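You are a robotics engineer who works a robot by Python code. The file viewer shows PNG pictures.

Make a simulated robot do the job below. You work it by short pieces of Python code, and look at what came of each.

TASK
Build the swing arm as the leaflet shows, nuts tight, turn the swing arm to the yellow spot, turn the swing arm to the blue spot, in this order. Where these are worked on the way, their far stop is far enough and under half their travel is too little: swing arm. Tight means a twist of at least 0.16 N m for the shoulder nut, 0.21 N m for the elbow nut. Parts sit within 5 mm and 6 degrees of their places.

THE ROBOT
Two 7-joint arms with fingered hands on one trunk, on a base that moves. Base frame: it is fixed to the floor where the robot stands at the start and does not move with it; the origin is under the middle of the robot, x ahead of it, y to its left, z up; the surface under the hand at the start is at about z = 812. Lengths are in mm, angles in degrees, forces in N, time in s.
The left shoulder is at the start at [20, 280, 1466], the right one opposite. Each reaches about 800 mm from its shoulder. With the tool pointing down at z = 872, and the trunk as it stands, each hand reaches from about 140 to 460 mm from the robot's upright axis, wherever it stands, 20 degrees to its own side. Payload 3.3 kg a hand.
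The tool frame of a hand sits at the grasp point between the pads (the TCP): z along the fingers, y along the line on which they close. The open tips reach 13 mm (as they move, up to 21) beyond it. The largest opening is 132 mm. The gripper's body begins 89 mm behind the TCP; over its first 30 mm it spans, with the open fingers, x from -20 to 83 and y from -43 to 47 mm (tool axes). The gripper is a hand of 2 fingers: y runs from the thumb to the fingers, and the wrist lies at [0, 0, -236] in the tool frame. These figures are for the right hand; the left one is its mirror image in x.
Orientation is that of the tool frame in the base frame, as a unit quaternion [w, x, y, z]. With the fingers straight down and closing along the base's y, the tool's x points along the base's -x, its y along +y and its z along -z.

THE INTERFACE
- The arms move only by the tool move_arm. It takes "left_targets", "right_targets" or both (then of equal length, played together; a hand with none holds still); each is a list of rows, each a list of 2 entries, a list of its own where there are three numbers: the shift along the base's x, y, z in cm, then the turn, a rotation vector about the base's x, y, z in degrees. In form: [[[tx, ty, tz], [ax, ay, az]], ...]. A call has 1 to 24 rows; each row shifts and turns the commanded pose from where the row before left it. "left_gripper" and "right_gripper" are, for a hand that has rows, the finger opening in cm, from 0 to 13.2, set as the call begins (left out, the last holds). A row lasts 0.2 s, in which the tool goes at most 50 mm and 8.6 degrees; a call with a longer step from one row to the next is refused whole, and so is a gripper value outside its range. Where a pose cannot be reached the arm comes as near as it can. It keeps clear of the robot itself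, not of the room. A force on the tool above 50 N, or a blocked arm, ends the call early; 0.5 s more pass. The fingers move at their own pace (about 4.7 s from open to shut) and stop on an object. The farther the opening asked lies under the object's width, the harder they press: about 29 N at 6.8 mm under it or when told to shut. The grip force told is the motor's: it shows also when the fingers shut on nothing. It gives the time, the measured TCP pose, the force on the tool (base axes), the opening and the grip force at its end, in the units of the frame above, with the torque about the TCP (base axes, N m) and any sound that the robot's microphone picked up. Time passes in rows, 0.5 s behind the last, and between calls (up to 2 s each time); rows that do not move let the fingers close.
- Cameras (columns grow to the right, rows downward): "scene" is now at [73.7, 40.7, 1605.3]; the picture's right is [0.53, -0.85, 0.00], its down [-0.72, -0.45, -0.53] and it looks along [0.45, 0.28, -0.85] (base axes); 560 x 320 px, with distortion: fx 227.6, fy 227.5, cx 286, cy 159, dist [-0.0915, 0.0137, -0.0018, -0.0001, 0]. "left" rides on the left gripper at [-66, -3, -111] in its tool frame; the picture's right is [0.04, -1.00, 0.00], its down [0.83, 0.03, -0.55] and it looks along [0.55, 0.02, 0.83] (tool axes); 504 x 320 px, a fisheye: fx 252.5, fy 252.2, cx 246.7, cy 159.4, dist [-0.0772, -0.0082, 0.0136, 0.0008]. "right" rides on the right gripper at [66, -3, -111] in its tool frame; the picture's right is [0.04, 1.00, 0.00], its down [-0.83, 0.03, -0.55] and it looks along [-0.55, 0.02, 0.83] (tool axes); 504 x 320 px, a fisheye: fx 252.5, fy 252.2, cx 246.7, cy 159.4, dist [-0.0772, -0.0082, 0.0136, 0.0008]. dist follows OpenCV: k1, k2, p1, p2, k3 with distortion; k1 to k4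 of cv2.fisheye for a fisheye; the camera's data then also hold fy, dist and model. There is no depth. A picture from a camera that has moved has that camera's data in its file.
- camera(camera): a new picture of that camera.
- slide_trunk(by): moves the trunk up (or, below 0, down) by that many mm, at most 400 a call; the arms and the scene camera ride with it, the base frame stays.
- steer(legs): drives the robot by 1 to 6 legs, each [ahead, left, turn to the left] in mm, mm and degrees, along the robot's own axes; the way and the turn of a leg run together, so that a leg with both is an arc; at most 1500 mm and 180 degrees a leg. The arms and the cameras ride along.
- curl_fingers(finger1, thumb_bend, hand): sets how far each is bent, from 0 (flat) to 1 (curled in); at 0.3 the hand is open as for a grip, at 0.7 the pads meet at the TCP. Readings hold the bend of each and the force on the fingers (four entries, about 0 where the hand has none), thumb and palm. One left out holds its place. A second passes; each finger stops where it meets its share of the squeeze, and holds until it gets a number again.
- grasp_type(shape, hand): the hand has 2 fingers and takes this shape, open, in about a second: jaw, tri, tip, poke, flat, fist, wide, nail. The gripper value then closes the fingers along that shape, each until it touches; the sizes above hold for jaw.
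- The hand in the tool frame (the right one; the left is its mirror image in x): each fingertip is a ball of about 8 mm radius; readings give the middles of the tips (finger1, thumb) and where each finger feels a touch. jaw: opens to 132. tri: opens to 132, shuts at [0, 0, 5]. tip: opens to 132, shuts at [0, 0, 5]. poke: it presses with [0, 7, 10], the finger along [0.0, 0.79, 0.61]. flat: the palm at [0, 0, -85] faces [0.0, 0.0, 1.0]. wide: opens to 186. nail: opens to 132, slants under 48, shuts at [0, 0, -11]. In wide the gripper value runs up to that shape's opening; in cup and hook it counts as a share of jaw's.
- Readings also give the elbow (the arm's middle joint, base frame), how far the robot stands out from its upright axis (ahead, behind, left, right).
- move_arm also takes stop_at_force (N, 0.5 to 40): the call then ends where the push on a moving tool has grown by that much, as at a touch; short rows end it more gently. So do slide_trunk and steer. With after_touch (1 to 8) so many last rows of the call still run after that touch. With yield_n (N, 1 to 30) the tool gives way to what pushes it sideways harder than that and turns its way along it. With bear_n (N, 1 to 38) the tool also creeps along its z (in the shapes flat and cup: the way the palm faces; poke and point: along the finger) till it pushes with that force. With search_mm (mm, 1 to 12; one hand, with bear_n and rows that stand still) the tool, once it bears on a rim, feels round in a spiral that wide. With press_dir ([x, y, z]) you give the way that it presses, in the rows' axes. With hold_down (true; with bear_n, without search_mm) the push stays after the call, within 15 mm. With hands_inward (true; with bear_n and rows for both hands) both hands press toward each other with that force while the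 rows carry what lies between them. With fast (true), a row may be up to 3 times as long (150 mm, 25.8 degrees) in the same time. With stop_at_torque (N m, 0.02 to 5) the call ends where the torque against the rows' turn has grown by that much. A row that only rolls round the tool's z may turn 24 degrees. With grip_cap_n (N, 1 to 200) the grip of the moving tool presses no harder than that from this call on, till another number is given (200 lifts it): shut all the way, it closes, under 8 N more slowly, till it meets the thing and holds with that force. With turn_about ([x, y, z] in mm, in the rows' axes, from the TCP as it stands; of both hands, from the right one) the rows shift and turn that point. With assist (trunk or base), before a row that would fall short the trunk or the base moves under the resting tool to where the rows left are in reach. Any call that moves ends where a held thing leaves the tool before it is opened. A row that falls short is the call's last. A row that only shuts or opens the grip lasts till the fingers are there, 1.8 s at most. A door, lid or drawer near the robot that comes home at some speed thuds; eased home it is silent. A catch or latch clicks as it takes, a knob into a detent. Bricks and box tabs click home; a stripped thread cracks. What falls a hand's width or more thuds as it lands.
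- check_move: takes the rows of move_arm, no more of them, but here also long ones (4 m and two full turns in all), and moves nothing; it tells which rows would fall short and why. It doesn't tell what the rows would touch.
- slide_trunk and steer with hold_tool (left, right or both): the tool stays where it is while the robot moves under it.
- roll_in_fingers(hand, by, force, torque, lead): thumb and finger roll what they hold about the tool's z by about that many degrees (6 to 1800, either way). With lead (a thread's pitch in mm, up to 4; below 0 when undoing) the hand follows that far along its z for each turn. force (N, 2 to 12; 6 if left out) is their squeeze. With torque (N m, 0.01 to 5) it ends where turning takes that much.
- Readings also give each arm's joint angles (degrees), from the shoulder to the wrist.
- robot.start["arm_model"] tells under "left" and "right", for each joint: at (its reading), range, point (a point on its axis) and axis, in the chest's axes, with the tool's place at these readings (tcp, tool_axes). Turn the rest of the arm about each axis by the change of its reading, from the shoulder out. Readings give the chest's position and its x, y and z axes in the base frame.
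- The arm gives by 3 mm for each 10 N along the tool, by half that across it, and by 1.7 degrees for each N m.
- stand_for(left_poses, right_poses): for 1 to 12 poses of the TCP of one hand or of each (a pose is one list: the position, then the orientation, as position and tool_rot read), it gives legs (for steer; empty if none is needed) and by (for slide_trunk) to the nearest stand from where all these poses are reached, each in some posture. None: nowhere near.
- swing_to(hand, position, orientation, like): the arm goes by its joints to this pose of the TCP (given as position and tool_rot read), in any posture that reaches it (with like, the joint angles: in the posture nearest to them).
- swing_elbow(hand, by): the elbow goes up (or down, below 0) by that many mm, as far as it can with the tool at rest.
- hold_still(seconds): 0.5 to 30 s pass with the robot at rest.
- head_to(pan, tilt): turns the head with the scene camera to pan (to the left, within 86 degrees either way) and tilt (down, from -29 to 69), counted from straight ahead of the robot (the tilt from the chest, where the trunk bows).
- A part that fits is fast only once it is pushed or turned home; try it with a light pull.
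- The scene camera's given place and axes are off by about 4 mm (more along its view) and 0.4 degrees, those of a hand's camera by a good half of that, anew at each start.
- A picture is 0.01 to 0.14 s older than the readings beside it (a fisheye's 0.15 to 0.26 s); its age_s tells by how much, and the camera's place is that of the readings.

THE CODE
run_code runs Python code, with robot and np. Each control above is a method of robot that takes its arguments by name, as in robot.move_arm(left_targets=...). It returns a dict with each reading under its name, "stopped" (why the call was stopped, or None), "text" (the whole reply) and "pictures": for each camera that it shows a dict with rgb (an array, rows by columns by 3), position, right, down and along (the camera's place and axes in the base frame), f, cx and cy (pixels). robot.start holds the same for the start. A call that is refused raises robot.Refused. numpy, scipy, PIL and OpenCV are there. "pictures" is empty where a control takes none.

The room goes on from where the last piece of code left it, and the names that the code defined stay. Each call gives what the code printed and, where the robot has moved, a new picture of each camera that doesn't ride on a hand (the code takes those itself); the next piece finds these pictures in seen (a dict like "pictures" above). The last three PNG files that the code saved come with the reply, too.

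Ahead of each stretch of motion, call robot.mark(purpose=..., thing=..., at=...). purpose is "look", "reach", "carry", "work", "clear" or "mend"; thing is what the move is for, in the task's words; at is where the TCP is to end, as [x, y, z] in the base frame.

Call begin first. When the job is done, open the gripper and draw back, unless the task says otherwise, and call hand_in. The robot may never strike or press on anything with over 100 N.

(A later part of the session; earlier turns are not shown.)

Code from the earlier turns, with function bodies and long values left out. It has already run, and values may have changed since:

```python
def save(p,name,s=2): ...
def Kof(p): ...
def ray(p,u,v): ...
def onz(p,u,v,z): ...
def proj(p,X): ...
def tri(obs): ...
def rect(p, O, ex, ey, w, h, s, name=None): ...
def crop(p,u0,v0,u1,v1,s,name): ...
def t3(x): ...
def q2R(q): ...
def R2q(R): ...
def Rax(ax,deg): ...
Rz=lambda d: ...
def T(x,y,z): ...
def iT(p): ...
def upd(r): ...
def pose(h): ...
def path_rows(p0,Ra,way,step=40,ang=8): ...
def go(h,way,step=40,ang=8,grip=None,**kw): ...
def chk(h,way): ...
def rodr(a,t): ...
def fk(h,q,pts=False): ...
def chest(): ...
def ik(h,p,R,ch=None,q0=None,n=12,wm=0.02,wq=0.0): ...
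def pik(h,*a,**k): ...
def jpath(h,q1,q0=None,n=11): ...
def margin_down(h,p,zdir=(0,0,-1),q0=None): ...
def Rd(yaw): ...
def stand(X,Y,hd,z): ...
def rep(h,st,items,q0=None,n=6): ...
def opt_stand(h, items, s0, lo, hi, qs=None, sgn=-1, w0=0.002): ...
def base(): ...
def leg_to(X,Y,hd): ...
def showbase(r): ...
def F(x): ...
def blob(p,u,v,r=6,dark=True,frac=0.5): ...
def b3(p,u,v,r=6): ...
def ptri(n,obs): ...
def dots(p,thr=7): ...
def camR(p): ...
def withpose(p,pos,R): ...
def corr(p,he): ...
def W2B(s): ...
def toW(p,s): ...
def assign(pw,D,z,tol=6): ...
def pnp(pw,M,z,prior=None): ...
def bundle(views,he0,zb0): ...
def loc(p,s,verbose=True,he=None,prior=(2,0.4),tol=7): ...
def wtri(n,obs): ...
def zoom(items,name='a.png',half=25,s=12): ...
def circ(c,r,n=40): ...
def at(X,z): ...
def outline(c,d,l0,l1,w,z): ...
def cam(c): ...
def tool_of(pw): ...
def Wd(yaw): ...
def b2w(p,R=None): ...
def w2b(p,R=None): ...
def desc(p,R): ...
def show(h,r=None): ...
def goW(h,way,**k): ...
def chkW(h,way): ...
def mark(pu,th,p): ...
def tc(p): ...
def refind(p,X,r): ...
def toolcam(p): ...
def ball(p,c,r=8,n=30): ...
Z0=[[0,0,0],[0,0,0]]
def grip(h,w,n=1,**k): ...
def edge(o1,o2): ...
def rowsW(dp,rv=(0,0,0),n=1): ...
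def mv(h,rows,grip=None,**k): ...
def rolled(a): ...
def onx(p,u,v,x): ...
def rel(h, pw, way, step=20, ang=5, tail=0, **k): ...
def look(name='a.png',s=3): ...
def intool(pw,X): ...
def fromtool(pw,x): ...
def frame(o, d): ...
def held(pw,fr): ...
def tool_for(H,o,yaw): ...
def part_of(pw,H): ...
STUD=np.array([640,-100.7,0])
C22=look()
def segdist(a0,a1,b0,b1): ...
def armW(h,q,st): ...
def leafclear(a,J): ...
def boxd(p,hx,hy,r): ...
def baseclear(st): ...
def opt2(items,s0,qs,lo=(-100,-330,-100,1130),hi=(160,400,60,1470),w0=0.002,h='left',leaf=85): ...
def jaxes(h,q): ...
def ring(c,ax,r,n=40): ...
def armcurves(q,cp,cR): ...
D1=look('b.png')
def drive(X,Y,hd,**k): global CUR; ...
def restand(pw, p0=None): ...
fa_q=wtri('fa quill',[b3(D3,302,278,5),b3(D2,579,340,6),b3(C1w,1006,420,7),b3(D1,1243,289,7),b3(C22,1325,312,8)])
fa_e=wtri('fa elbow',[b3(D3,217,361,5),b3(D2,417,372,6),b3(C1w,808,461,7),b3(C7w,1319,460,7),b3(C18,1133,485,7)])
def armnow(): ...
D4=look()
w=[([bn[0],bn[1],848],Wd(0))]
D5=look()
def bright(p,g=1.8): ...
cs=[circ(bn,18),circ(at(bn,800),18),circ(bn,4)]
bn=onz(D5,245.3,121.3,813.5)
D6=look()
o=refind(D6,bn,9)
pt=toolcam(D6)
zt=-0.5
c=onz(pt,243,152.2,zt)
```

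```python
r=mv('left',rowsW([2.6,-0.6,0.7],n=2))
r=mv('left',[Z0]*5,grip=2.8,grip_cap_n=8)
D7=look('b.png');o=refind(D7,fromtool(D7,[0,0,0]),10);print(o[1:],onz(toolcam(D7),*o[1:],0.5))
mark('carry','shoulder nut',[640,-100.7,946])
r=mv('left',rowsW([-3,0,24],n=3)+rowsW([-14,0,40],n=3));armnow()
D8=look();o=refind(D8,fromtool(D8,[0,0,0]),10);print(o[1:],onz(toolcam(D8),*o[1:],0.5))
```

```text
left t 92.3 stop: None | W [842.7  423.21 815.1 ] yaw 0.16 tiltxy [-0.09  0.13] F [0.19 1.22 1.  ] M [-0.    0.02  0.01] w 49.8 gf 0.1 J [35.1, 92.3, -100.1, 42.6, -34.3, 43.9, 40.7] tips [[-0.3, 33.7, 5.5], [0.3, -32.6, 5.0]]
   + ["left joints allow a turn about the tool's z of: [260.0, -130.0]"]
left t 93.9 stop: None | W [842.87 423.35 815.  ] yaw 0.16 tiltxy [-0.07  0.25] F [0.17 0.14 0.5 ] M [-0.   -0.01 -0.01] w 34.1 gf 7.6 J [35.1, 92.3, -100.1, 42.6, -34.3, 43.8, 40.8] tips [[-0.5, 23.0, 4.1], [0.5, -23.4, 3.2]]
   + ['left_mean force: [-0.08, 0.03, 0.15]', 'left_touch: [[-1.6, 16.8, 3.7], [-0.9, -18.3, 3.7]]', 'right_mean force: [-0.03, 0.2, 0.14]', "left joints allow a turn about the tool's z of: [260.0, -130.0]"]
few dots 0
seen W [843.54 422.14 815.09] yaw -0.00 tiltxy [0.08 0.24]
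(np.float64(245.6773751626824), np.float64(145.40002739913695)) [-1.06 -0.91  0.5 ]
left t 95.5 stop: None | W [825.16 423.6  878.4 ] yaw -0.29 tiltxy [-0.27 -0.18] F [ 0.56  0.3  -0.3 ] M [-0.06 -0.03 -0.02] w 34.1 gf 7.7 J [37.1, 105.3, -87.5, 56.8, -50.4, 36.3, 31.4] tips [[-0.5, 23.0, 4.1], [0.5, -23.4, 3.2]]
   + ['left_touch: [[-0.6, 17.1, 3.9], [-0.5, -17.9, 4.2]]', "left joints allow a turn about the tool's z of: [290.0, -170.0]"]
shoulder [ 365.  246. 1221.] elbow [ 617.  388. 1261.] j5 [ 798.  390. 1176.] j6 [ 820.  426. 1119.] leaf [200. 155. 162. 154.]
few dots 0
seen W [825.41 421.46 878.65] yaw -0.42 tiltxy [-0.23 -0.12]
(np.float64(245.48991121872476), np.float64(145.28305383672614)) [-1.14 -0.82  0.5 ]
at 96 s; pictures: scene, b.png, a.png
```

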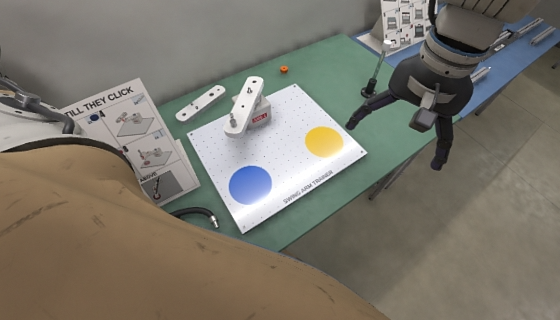

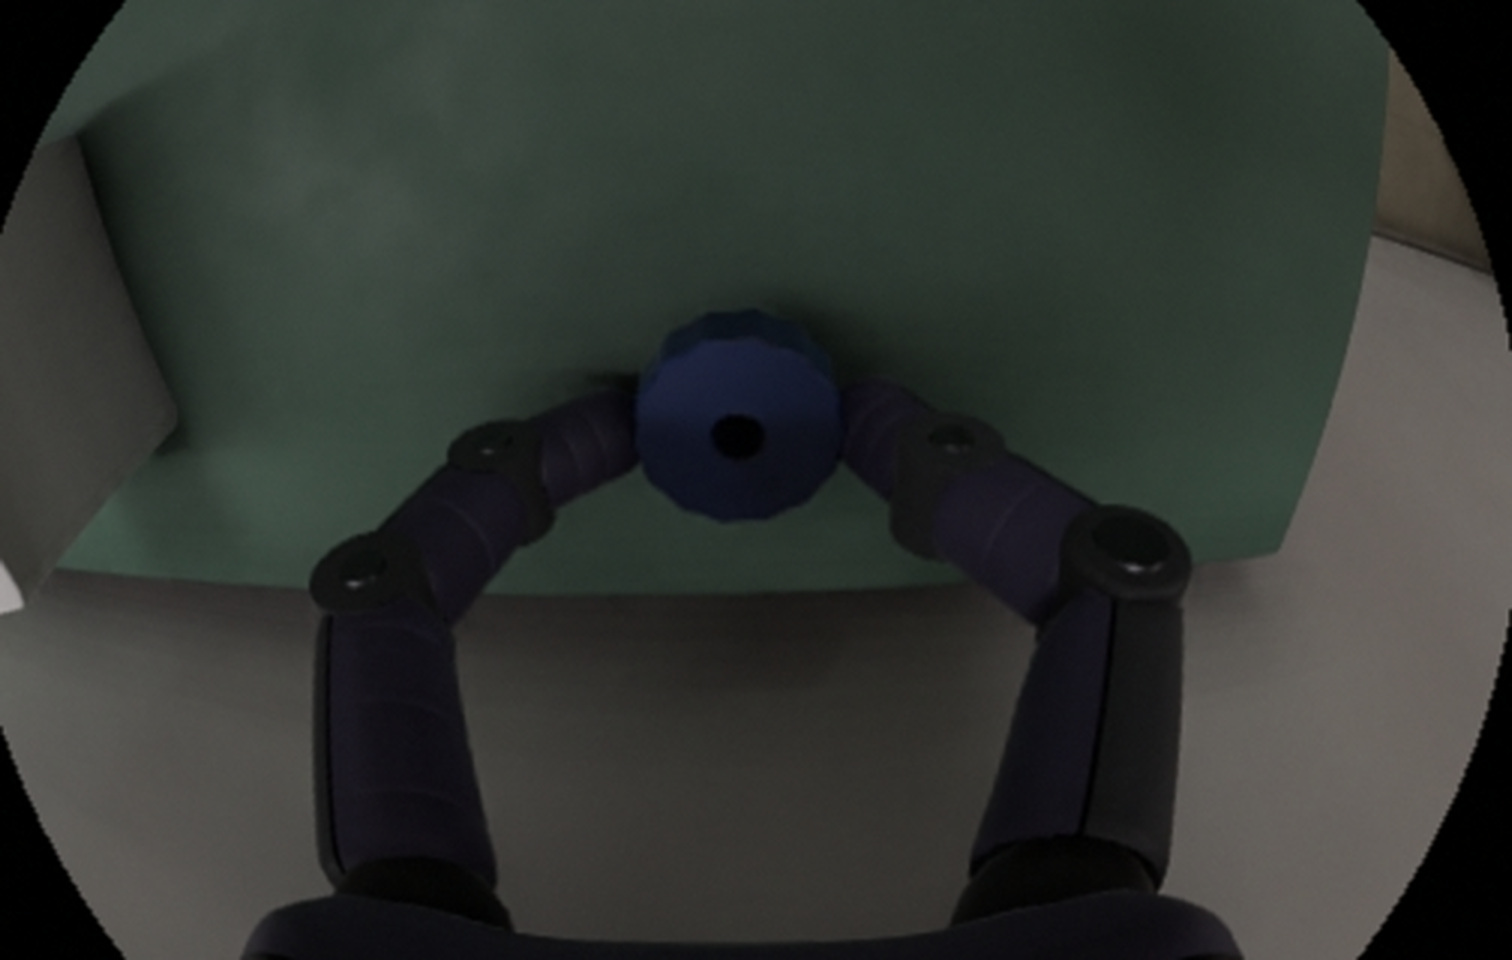

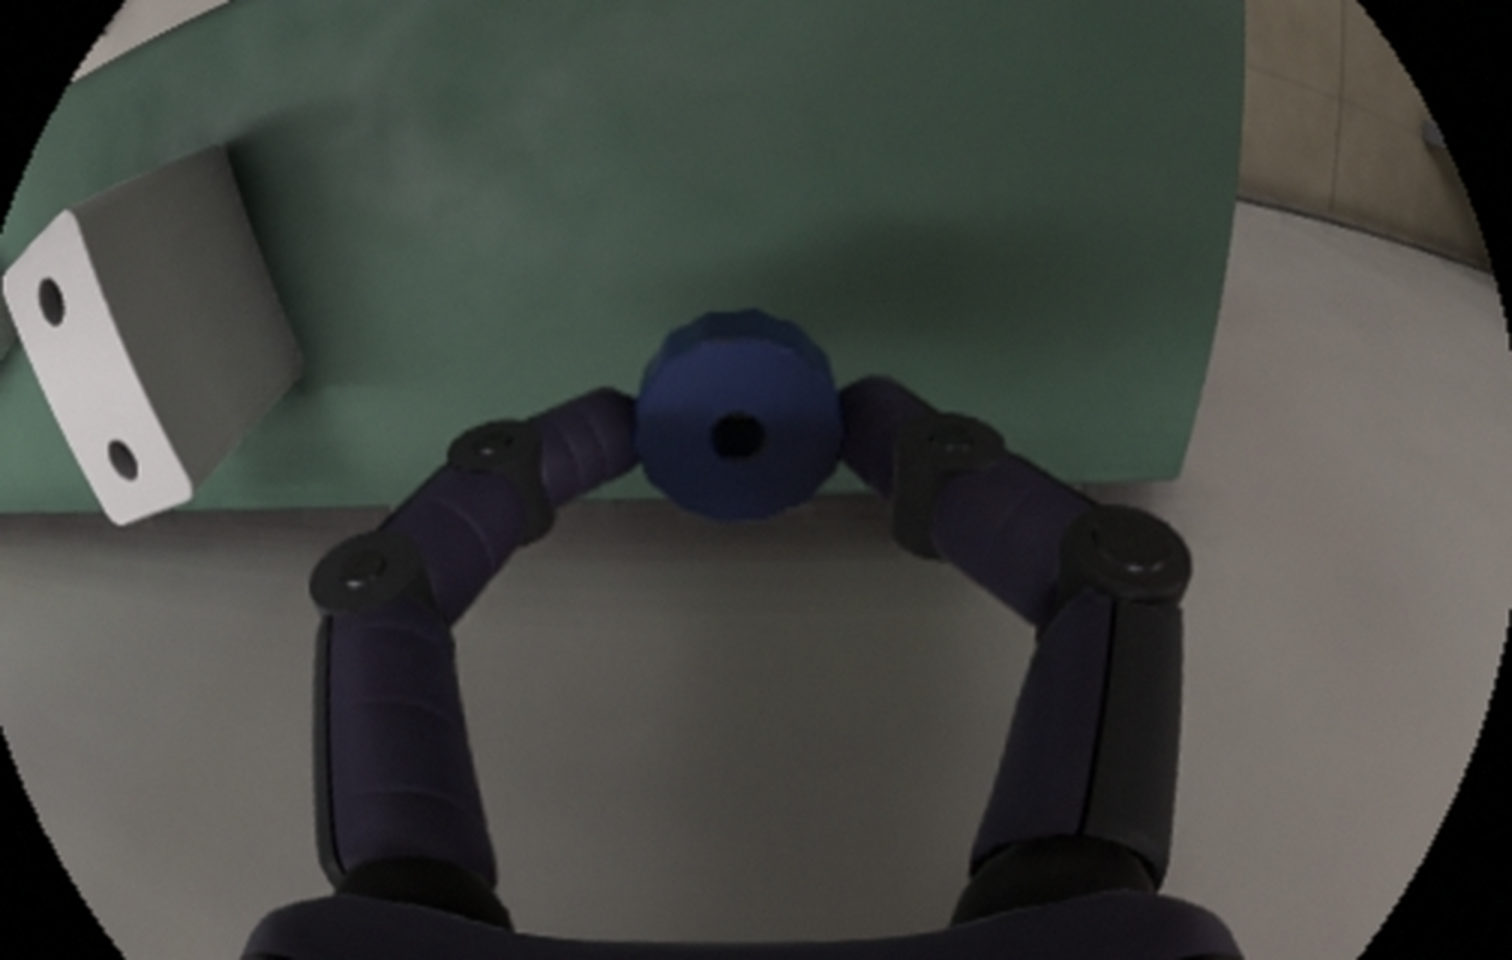

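```python
A3=np.array
items=[('snut',A3([640,-100.7,940]),Wd(-47)),('fa pick',A3([797,10,815]),Wd(-73)),('fa place',A3([512,5,935]),Wd(-15)),('fa hov',A3([512,5,985]),Wd(-15)),('onut pick',A3([792,-321,815]),Wd(-30)),('onut',A3([551,-6,960]),Wd(-15))]
q=[40,90,-85,80,-50,10,20]
x=opt2(items,(100,-250,-55,1330),[q]*6)
x=opt2(items[:4],(100,-100,-55,1330),[q]*4)
```

```text
stand [  99. -330.  -64. 1303.] cost 2.31 [75. 22.]
  snut [ 25. 123. -92. 118. -23.   4.  14.] err 0.0 m 24 elbow [ 562.  -54. 1426.] j5 [ 636. -103. 1247.] leaf [419. 301. 263. 239.]
  fa pick [ -5.  74. -85.  23.  -0.  51. -11.] err 0.1 m 21 elbow [ 596.  -95. 1199.] j5 [ 748.  -16. 1096.] leaf [275. 179. 179. 188.]
  fa place [ -29.  107. -115.  125.   52.   -6.   29.] err 0.0 m 19 elbow [ 618. -111. 1365.] j5 [ 517.   10. 1242.] leaf [390. 259. 224. 198.]
  fa hov [ -30.  114. -123.  129.   58.    1.   26.] err 0.0 m 15 elbow [ 617. -130. 1397.] j5 [ 511.    4. 1292.] leaf [427. 301. 251. 198.]
  onut pick [  65.   62. -109.   47.  -51.   18.   27.] err 0.0 m 33 elbow [ 637. -240. 1230.] j5 [ 774. -333. 1119.] leaf [412. 412. 478. 478.]
  onut [ -28.  116. -111.  124.   46.    1.   36.] err 0.0 m 20 elbow [ 617. -137. 1404.] j5 [ 550.   -7. 1267.] leaf [436. 270. 222. 180.]
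stand [ 128.   82.  -90. 1448.] cost 3.41 [125.  22.]
  snut [ 44.  82. -95. 100. -40. -13.  55.] err 0.0 m 44 elbow [ 689.   20. 1398.] j5 [ 656. -104. 1245.] leaf [353. 300. 263. 239.]
  fa pick [  11.   54. -103.   21.   -0.   34.   25.] err 0.2 m 19 elbow [ 624.   35. 1258.] j5 [ 757.   15. 1110.] leaf [220. 156. 162. 188.]
  fa place [ 26.  78. -99. 126. -25. -44.  95.] err 0.0 m 18 elbow [ 685.   32. 1371.] j5 [ 558.  -12. 1222.] leaf [323. 238. 224. 198.]
  fa hov [ 34.  85. -99. 137. -37. -45. 103.] err 0.1 m 7 elbow [ 693.   41. 1404.] j5 [ 556.  -19. 1272.] leaf [352. 278. 251. 198.]
at 96 s; pictures: none, as the robot has not moved
```

```python
def fixed(items,st,qs): e=np.ones(4)*0.01; return opt2(items,st,qs,lo=np.array(st)-e,hi=np.array(st)+e)
for st in [(97,-300,-58),(95,-320,-52)]:
    x=fixed([items[i] for i in (1,4)],st+(1260,),[q]*2)
    x=fixed([items[i] for i in (0,2,3,5)],st+(1400,),[q]*4)
```

```text
stand [  97. -300.  -58. 1260.] cost 0.85 [103.  21.]
  fa pick [  45.   82. -104.   39.  -40.   37.  -40.] err 0.0 m 37 elbow [ 604.  -51. 1211.] j5 [ 774.  -26. 1108.] leaf [244. 196. 188. 188.]
  onut pick [  77.   48. -119.   37.  -58.   24.   26.] err 0.0 m 26 elbow [ 618. -236. 1201.] j5 [ 768. -337. 1116.] leaf [398. 399. 477. 477.]
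stand [  97. -300.  -58. 1400.] cost 1.34 [103.  21.]
  snut [ 17.  98. -77. 105. -31.  -5.  16.] err 0.0 m 39 elbow [ 589.  -13. 1419.] j5 [ 646.  -98. 1247.] leaf [389. 297. 263. 239.]
  fa place [-15. 100. -94. 119.  19. -17.  37.] err 0.0 m 25 elbow [ 590.  -16. 1426.] j5 [ 528.   18. 1239.] leaf [397. 248. 224. 198.]
  fa hov [-21. 110. -93. 126.  25. -14.  35.] err 0.0 m 18 elbow [ 593.  -37. 1470.] j5 [ 526.   16. 1290.] leaf [444. 287. 251. 198.]
  onut [-12. 108. -89. 119.  11. -11.  41.] err 0.0 m 25 elbow [ 589.  -26. 1462.] j5 [ 562.    1. 1266.] leaf [433. 260. 222. 180.]
stand [  95. -320.  -52. 1260.] cost 2.66 [84. 21.]
  fa pick [  58.   70. -125.   24.  -38.   47.  -39.] err 0.0 m 22 elbow [ 591.  -74. 1184.] j5 [ 767.  -33. 1099.] leaf [251. 199. 188. 188.]
  onut pick [  76.   34. -135.   22.  -51.   40.   30.] err 0.2 m 12 elbow [ 586. -262. 1181.] j5 [ 752. -344. 1105.] leaf [420. 422. 477. 477.]
stand [  95. -320.  -52. 1400.] cost 1.40 [84. 21.]
  snut [ -8.  94. -43. 101. -39.  -4.  12.] err 0.0 m 43 elbow [ 566.    1. 1402.] j5 [ 644.  -98. 1247.] leaf [373. 297. 263. 239.]
  fa place [ -8. 103. -88. 117.   6. -14.  36.] err 0.0 m 27 elbow [ 555.   12. 1438.] j5 [ 525.   16. 1240.] leaf [405. 251. 224. 198.]
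  fa hov [-14. 113. -87. 125.  11. -12.  36.] err 0.0 m 19 elbow [ 556.   -7. 1487.] j5 [ 523.   14. 1291.] leaf [456. 290. 251. 198.]
  onut [  7. 108. -90. 116.  -8.  -8.  38.] err 0.0 m 28 elbow [ 543.   20. 1465.] j5 [ 559.   -0. 1267.] leaf [431. 263. 222. 180.]
at 96 s; pictures: none, as the robot has not moved
```

```python
r=upd(robot.slide_trunk(by=85));show('left',r);armnow()
if not r['stopped']:
    r=drive(97,-300,-58);armnow()
    D9=look();o=refind(D9,fromtool(D9,[0,0,0]),10);print(o[1:],onz(toolcam(D9),*o[1:],0.5))
```

```text
left t 97.1 stop: None | W [826.23 424.34 962.5 ] yaw -0.29 tiltxy [-0.29 -0.29] F [ 0.29 -0.34 -0.3 ] M [ 0.02  0.   -0.02] w 34.1 gf 7.4 J [29.7, 105.8, -85.9, 58.6, -44.4, 38.5, 36.2] tips [[-0.5, 23.0, 4.1], [0.5, -23.4, 3.2]]
   + ['left_touch: [[-0.7, 16.0, 4.8], [-1.5, -18.5, 4.3]]']
shoulder [ 367.  248. 1304.] elbow [ 621.  386. 1349.] j5 [ 798.  392. 1256.] j6 [ 824.  427. 1200.] leaf [286. 229. 206. 157.]
stand 4 [  99.5  -302.13    0.  ] -58.31845827377526 chest z 1303.6 None stands out [391.0, 300.0, 823.0, 338.0]
left t 100.8 stop: None | W [779.01  67.93 962.7 ] yaw 7.72 tiltxy [-0.48 -0.17] F [ 0.49  0.12 -0.5 ] M [-0.03 -0.01 -0.01] w 34.1 gf 7.5 J [29.5, 105.8, -85.4, 58.6, -44.7, 38.5, 36.1] tips [[-0.5, 23.0, 4.1], [0.5, -23.4, 3.2]]
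   + ['left_touch: [[-0.9, 16.9, 3.6], [-1.1, -17.6, 4.4]]']
shoulder [ 347. -169. 1304.] elbow [ 580.    3. 1350.] j5 [ 754.   33. 1257.] j6 [ 775.   71. 1202.] leaf [324. 237. 189. 133.]
few dots 0
seen W [779.14  68.22 963.07] yaw 7.75 tiltxy [-0.37 -0.16]
(np.float64(245.84889346371585), np.float64(145.48291302110138)) [-1.01 -1.    0.5 ]
at 101 s; pictures: scene, a.png
```

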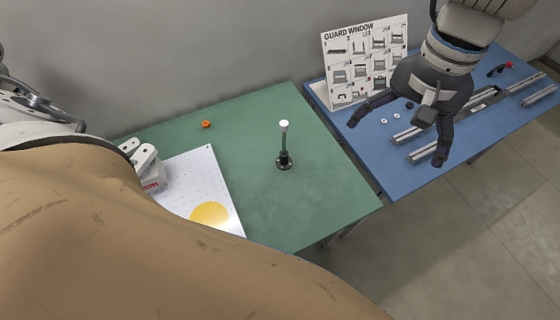

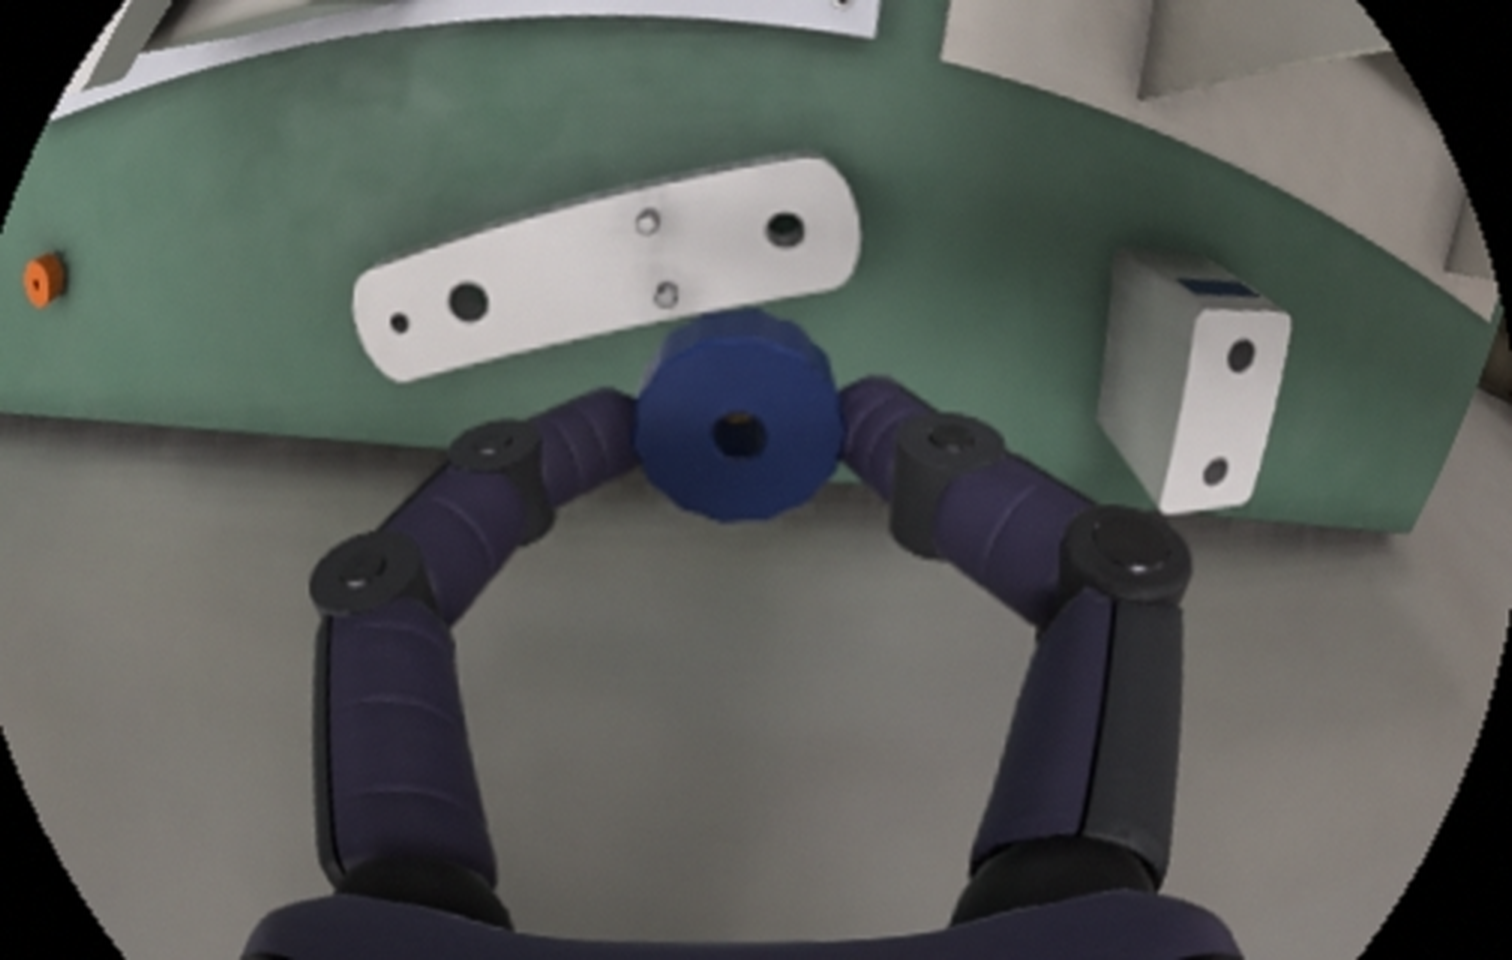

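```python
print(fa_q,onz(*b3(D9,785,229,10),819.8),fa_e,onz(*b3(D9,468,302,10),819.8))
NUT=np.array([-1.05,-0.95,13.7])
def nut_to(p,yaw): return (np.array(p,float)-Wd(yaw)@NUT,Wd(yaw))
w=[([735,-10,965],Wd(-8)),nut_to(STUD+[0,0,945],-30)];r=chkW('left',w)
r=goW('left',w,step=22,ang=4);r=mv('left',[Z0])
D10=look();o=refind(D10,fromtool(D10,[0,0,0]),10);print(o[1:],onz(toolcam(D10),*o[1:],0.5));print('nut bottom',fromtool(D10,NUT));restand(D10)
cs=[circ(STUD+[0,0,932.5],3),circ(STUD+[0,0,919],8),circ(fromtool(D10,NUT),18),circ(fromtool(D10,NUT-[0,0,13.4]),18)]
zoom([(D10,245,135,cs),(D10,245,135)],'b.png',half=45,s=9)
```

```text
[773.76  85.99 819.87] [775.91  84.55 819.8 ] [809.02 -28.56 819.68] [811.08 -30.3  819.8 ]
every row is in reach
left fingertips at the last pose, as now bent (base frame): [[628.0, 129.0, 955.0], [634.0, 175.0, 955.0]]
left t 104.2 stop: None | W [ 641.37 -102.85  958.9 ] yaw -29.56 tiltxy [-0.05 -0.1 ] F [ 0.37  0.61 -0.4 ] M [-0.01 -0.02  0.02] w 34.1 gf 7.9 J [32.9, 118.0, -73.9, 121.9, -46.1, 2.1, 37.4] tips [[-0.5, 23.0, 4.1], [0.5, -23.4, 3.2]]
   + ['left_touch: [[-0.1, 17.2, 4.7], [-1.0, -17.4, 4.0]]', "left joints allow a turn about the tool's z of: [210.0, -130.0]"]
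left t 104.5 stop: None | W [ 641.41 -102.76  958.9 ] yaw -29.56 tiltxy [-0.05 -0.1 ] F [ 0.5 -0.1 -0.4] M [-0.03  0.01  0.03] w 34.1 gf 7.4 J [32.9, 118.0, -73.9, 121.9, -46.1, 2.1, 37.4] tips [[-0.5, 23.0, 4.1], [0.5, -23.4, 3.2]]
   + ['left_mean force: [0.06, 0.1, -0.13]', 'left_touch: [[-0.6, 17.6, 4.3], [-1.4, -18.1, 4.2]]', 'right_mean force: [-0.04, -0.08, -0.34]', "left joints allow a turn about the tool's z of: [210.0, -130.0]"]
dots 62 rms 0.08 dpos [ 0.3   0.88 -1.26] drotW [-0.03  0.2   0.06] sd [0.17 0.24 0.14 0.06 0.03 0.02]
seen W [ 641.5  -101.98  958.17] yaw -29.54 tiltxy [-0.17 -0.15]
(np.float64(245.62376147787904), np.float64(145.1673018062159)) [-1.2  -0.89  0.5 ]
nut bottom [ 641.02 -100.67  944.47]
ST 4 [ 0.33 -3.74  0.2 ]
at 105 s; pictures: scene, a.png, b.png
```

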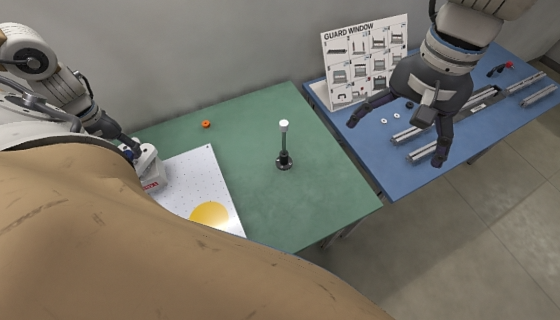

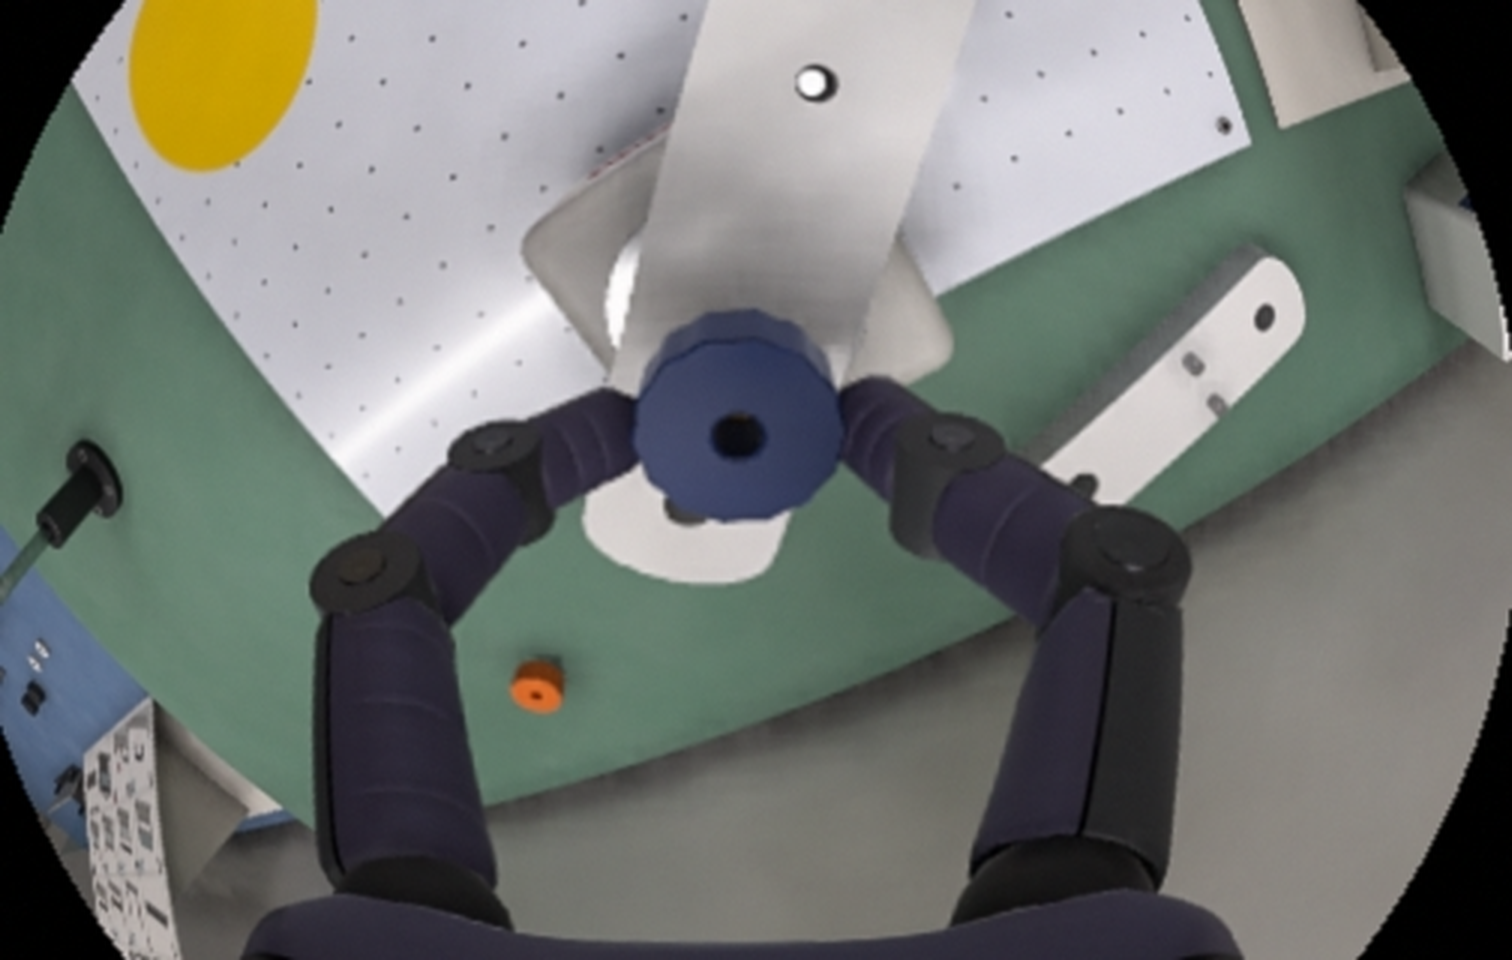

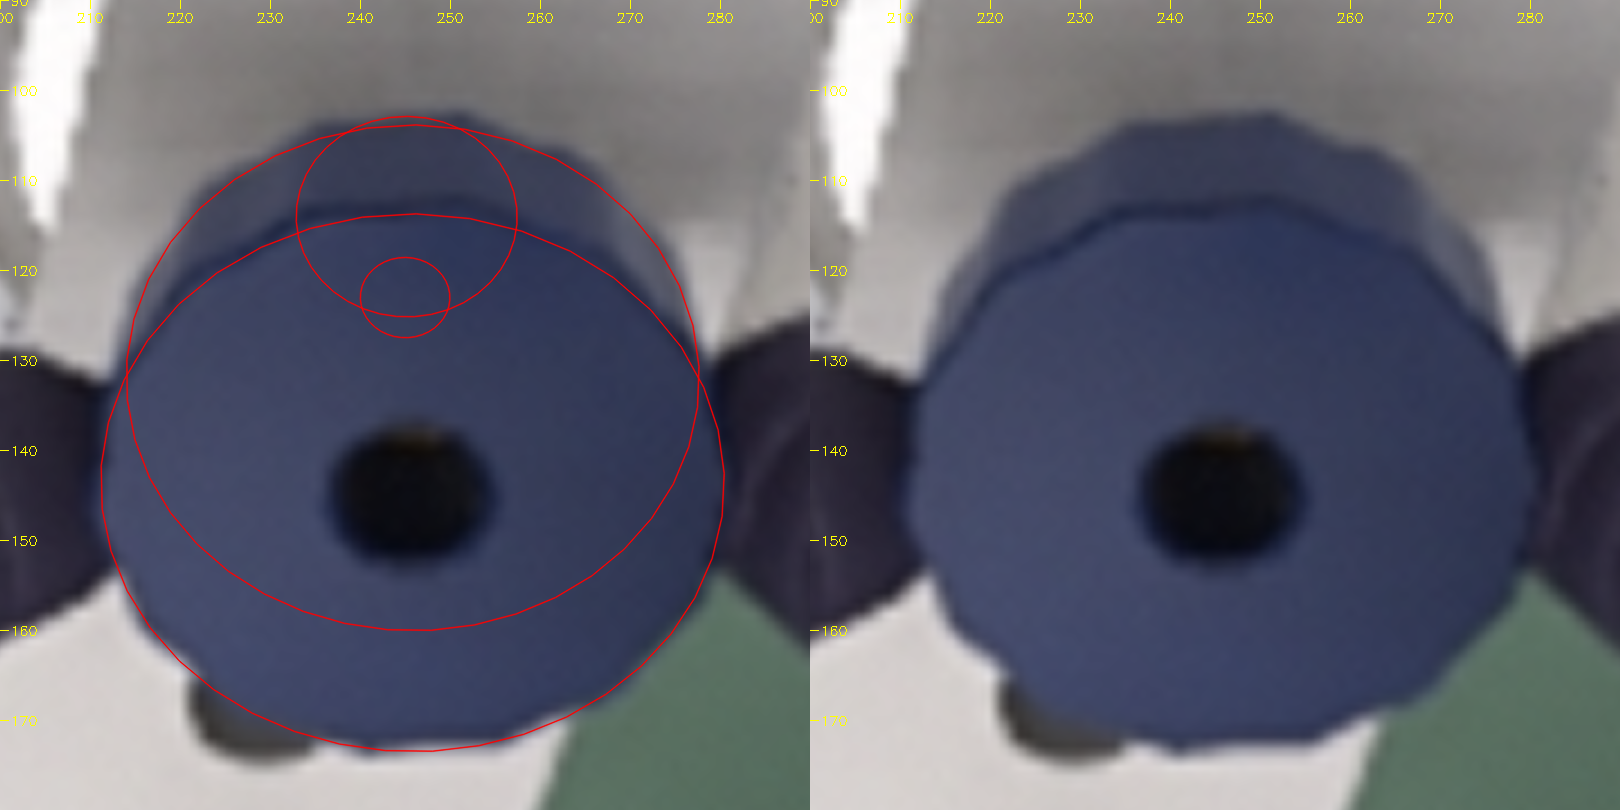

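```python
NUT=np.array([-1.3,-0.85,13.7]);STUD=np.array([640,-100.9,0])
zoom([(D1,245,172,[circ(STUD+[0,0,932.5],3),circ(STUD+[0,0,918.8],8)]),(C22,245,225,[circ(STUD+[0,0,932.5],3),circ(STUD+[0,0,918.8],8)])],'b.png',half=20,s=14)
r=rel('left',D10,[nut_to(STUD+[0,0,936],-29.7)],step=3,tail=2)
D11=look();print('nut bottom',fromtool(D11,NUT))
```

```text
left t 105.6 stop: None | W [ 640.26 -102.86  951.2 ] yaw -30.11 tiltxy [ 0.46 -0.36] F [ 1.04 -0.11 -0.8 ] M [0. 0. 0.] w 34.1 gf 8.4 J [32.8, 117.2, -75.3, 122.1, -44.7, 0.4, 36.9] tips [[-0.5, 23.0, 4.1], [0.5, -23.4, 3.2]]
   + ['left_mean force: [-0.18, -0.3, 0.1]', 'left_touch: [[-1.2, 17.4, 4.8], [-0.6, -17.7, 3.7]]', 'right_mean force: [0.2, -0.16, -0.16]', "left joints allow a turn about the tool's z of: [210.0, -130.0]"]
dots 62 rms 0.07 dpos [-0.43  1.1  -0.61] drotW [0.04 0.09 0.17] sd [0.16 0.22 0.13 0.05 0.03 0.02]
seen W [ 639.76 -103.38  950.78] yaw -30.03 tiltxy [ 0.25 -0.37]
nut bottom [ 639.12 -102.08  937.07]
at 106 s; pictures: scene, b.png, a.png
```

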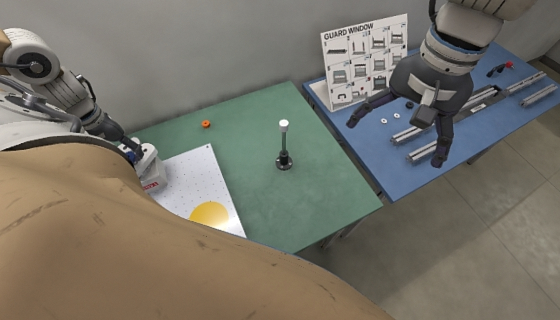

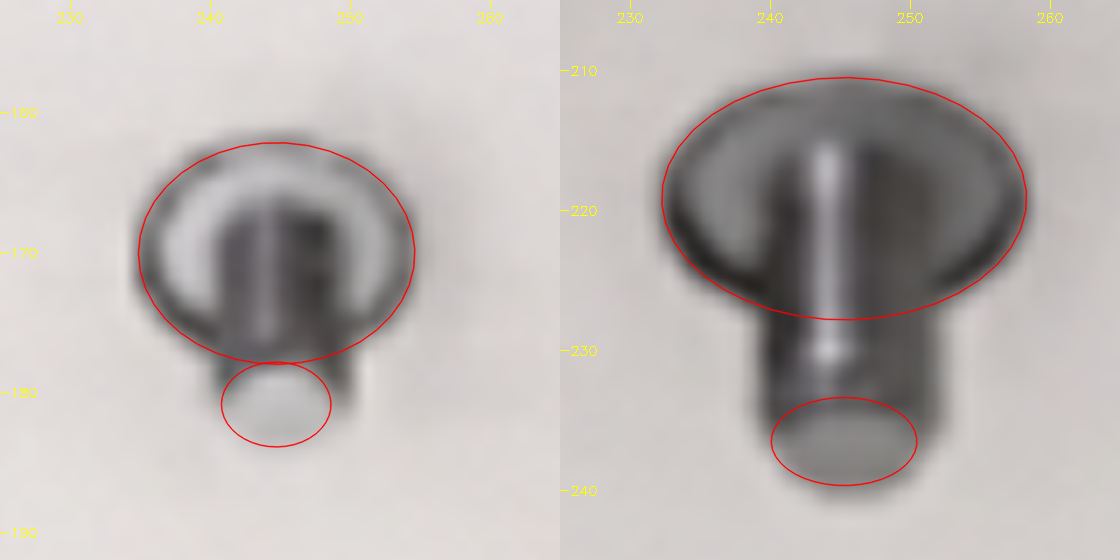

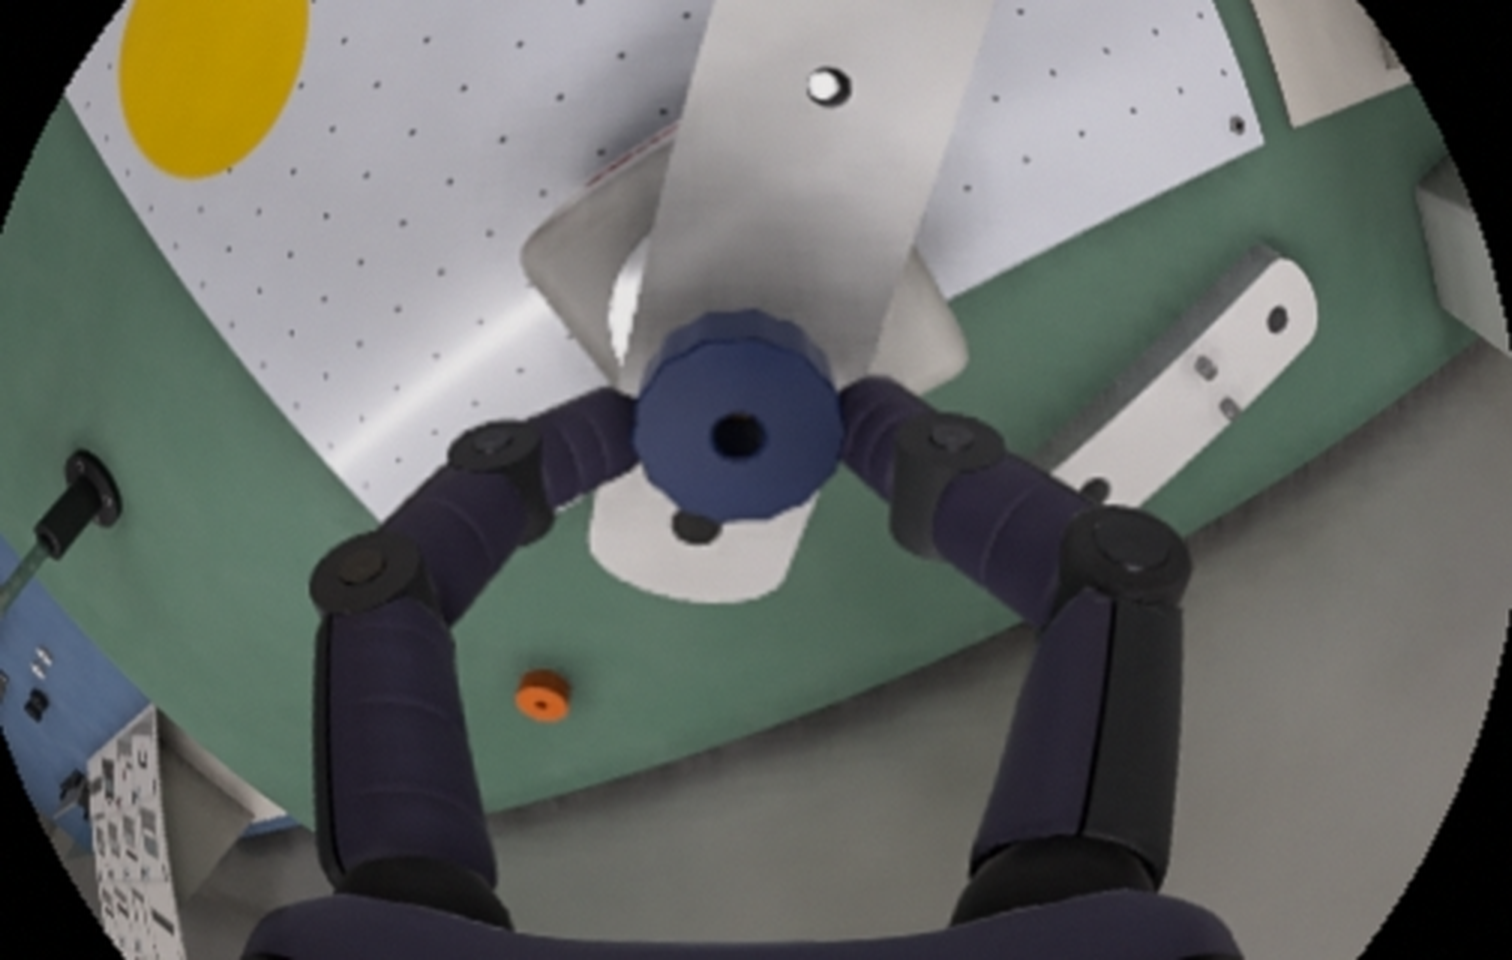

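```python
STUD=np.array([640.1,-100.8,0])
r=mv('left',rowsW([0.9,1.2,-2.8],n=2)+[Z0])
D12=look();e=STUD-fromtool(D12,NUT);print('nut bottom',fromtool(D12,NUT))
if np.linalg.norm(e[:2])<0.9:
    r=mv('left',rowsW([e[0]*.7,e[1]*.7,-1],n=1)+rowsW([0,0,-6],n=6),stop_at_force=2.5)
    D12=look();print('nut bottom',fromtool(D12,NUT));o=refind(D12,fromtool(D12,[0,0,0]),10);print(o[1:])
```

```text
left t 106.4 stop: None | W [ 640.71 -100.77  948.1 ] yaw -30.11 tiltxy [ 0.46 -0.36] F [ 0.96 -0.3   0.2 ] M [-0.05 -0.03  0.02] w 34.1 gf 7.9 J [32.7, 116.9, -76.2, 121.7, -43.8, 0.1, 36.5] tips [[-0.5, 23.0, 4.1], [0.5, -23.4, 3.2]]
   + ['left_touch: [[-1.1, 16.6, 3.8], [-0.5, -18.4, 4.9]]', "left joints allow a turn about the tool's z of: [210.0, -130.0]"]
dots 63 rms 0.08 dpos [-0.73 -1.04  0.52] drotW [-0.11  0.03  0.04] sd [0.16 0.23 0.13 0.06 0.03 0.02]
seen W [ 639.55 -101.6   947.8 ] yaw -30.03 tiltxy [ 0.31 -0.43]
nut bottom [ 638.93 -100.32  934.09]
at 106 s; pictures: scene, a.png
```

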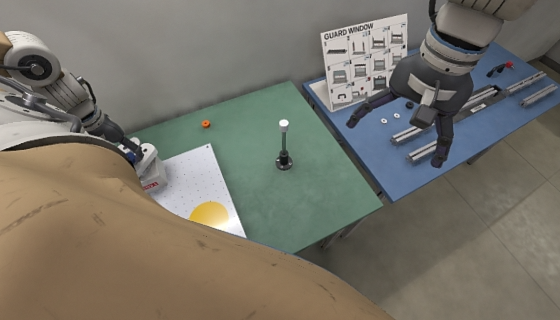

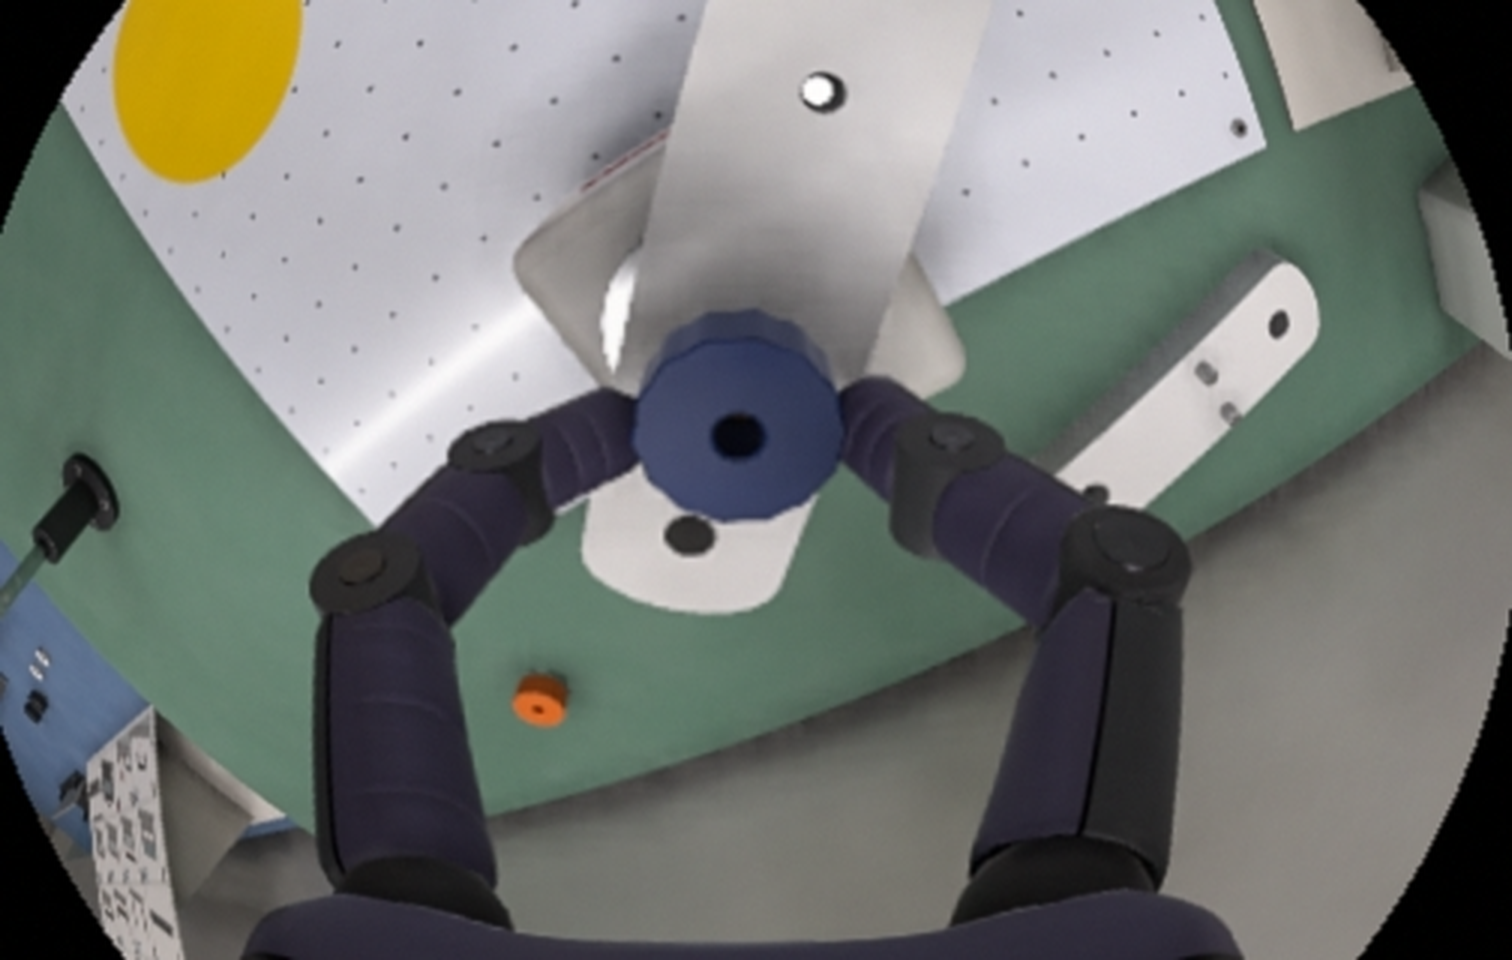

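```python
r=mv('left',rowsW([1.3,-0.5,-0.4],n=1)+rowsW([0,0,-7],n=7),stop_at_force=2.5)
D13=look();print('nut bottom',fromtool(D13,NUT));o=refind(D13,fromtool(D13,[0,0,0]),10);print(o[1:])
cs=[circ(fromtool(D13,NUT),18),circ(fromtool(D13,NUT-[0,0,13.4]),18)]
zoom([(D13,245,135,cs),(D13,245,135)],'b.png',half=45,s=9)
```

```text
left t 107.8 stop: stopped in row 4 (left hand): the force on the tool changed by as much as was asked; the commanded pose now lies on the row's line, as far along as the tool got | W [ 641.47 -101.53  947.8 ] yaw -30.11 tiltxy [ 0.46 -0.36] F [ 0.92  0.37 -0.1 ] M [ 0.02 -0.02  0.01] w 34.1 gf 8.1 J [32.6, 116.5, -75.8, 121.4, -44.1, 0.2, 36.6] tips [[-0.5, 23.0, 4.1], [0.5, -23.4, 3.2]]
   + ['left_touch: [[-0.6, 16.6, 4.1], [-1.1, -17.6, 3.8]]', "left joints allow a turn about the tool's z of: [210.0, -130.0]", "stopped in row 4 (left hand): the force on the tool changed by as much as was asked; the commanded pose now lies on the row's line, as far along as the tool got"]
dots 62 rms 0.06 dpos [-0.12 -0.76 -0.12] drotW [-0.04  0.27  0.14] sd [0.16 0.21 0.12 0.05 0.03 0.02]
seen W [ 641.17 -102.73  946.63] yaw -30.05 tiltxy [ 0.21 -0.38]
nut bottom [ 640.52 -101.44  932.92]
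(np.float64(245.76148344370858), np.float64(144.92132450331124))
at 108 s; pictures: scene, a.png, b.png
```

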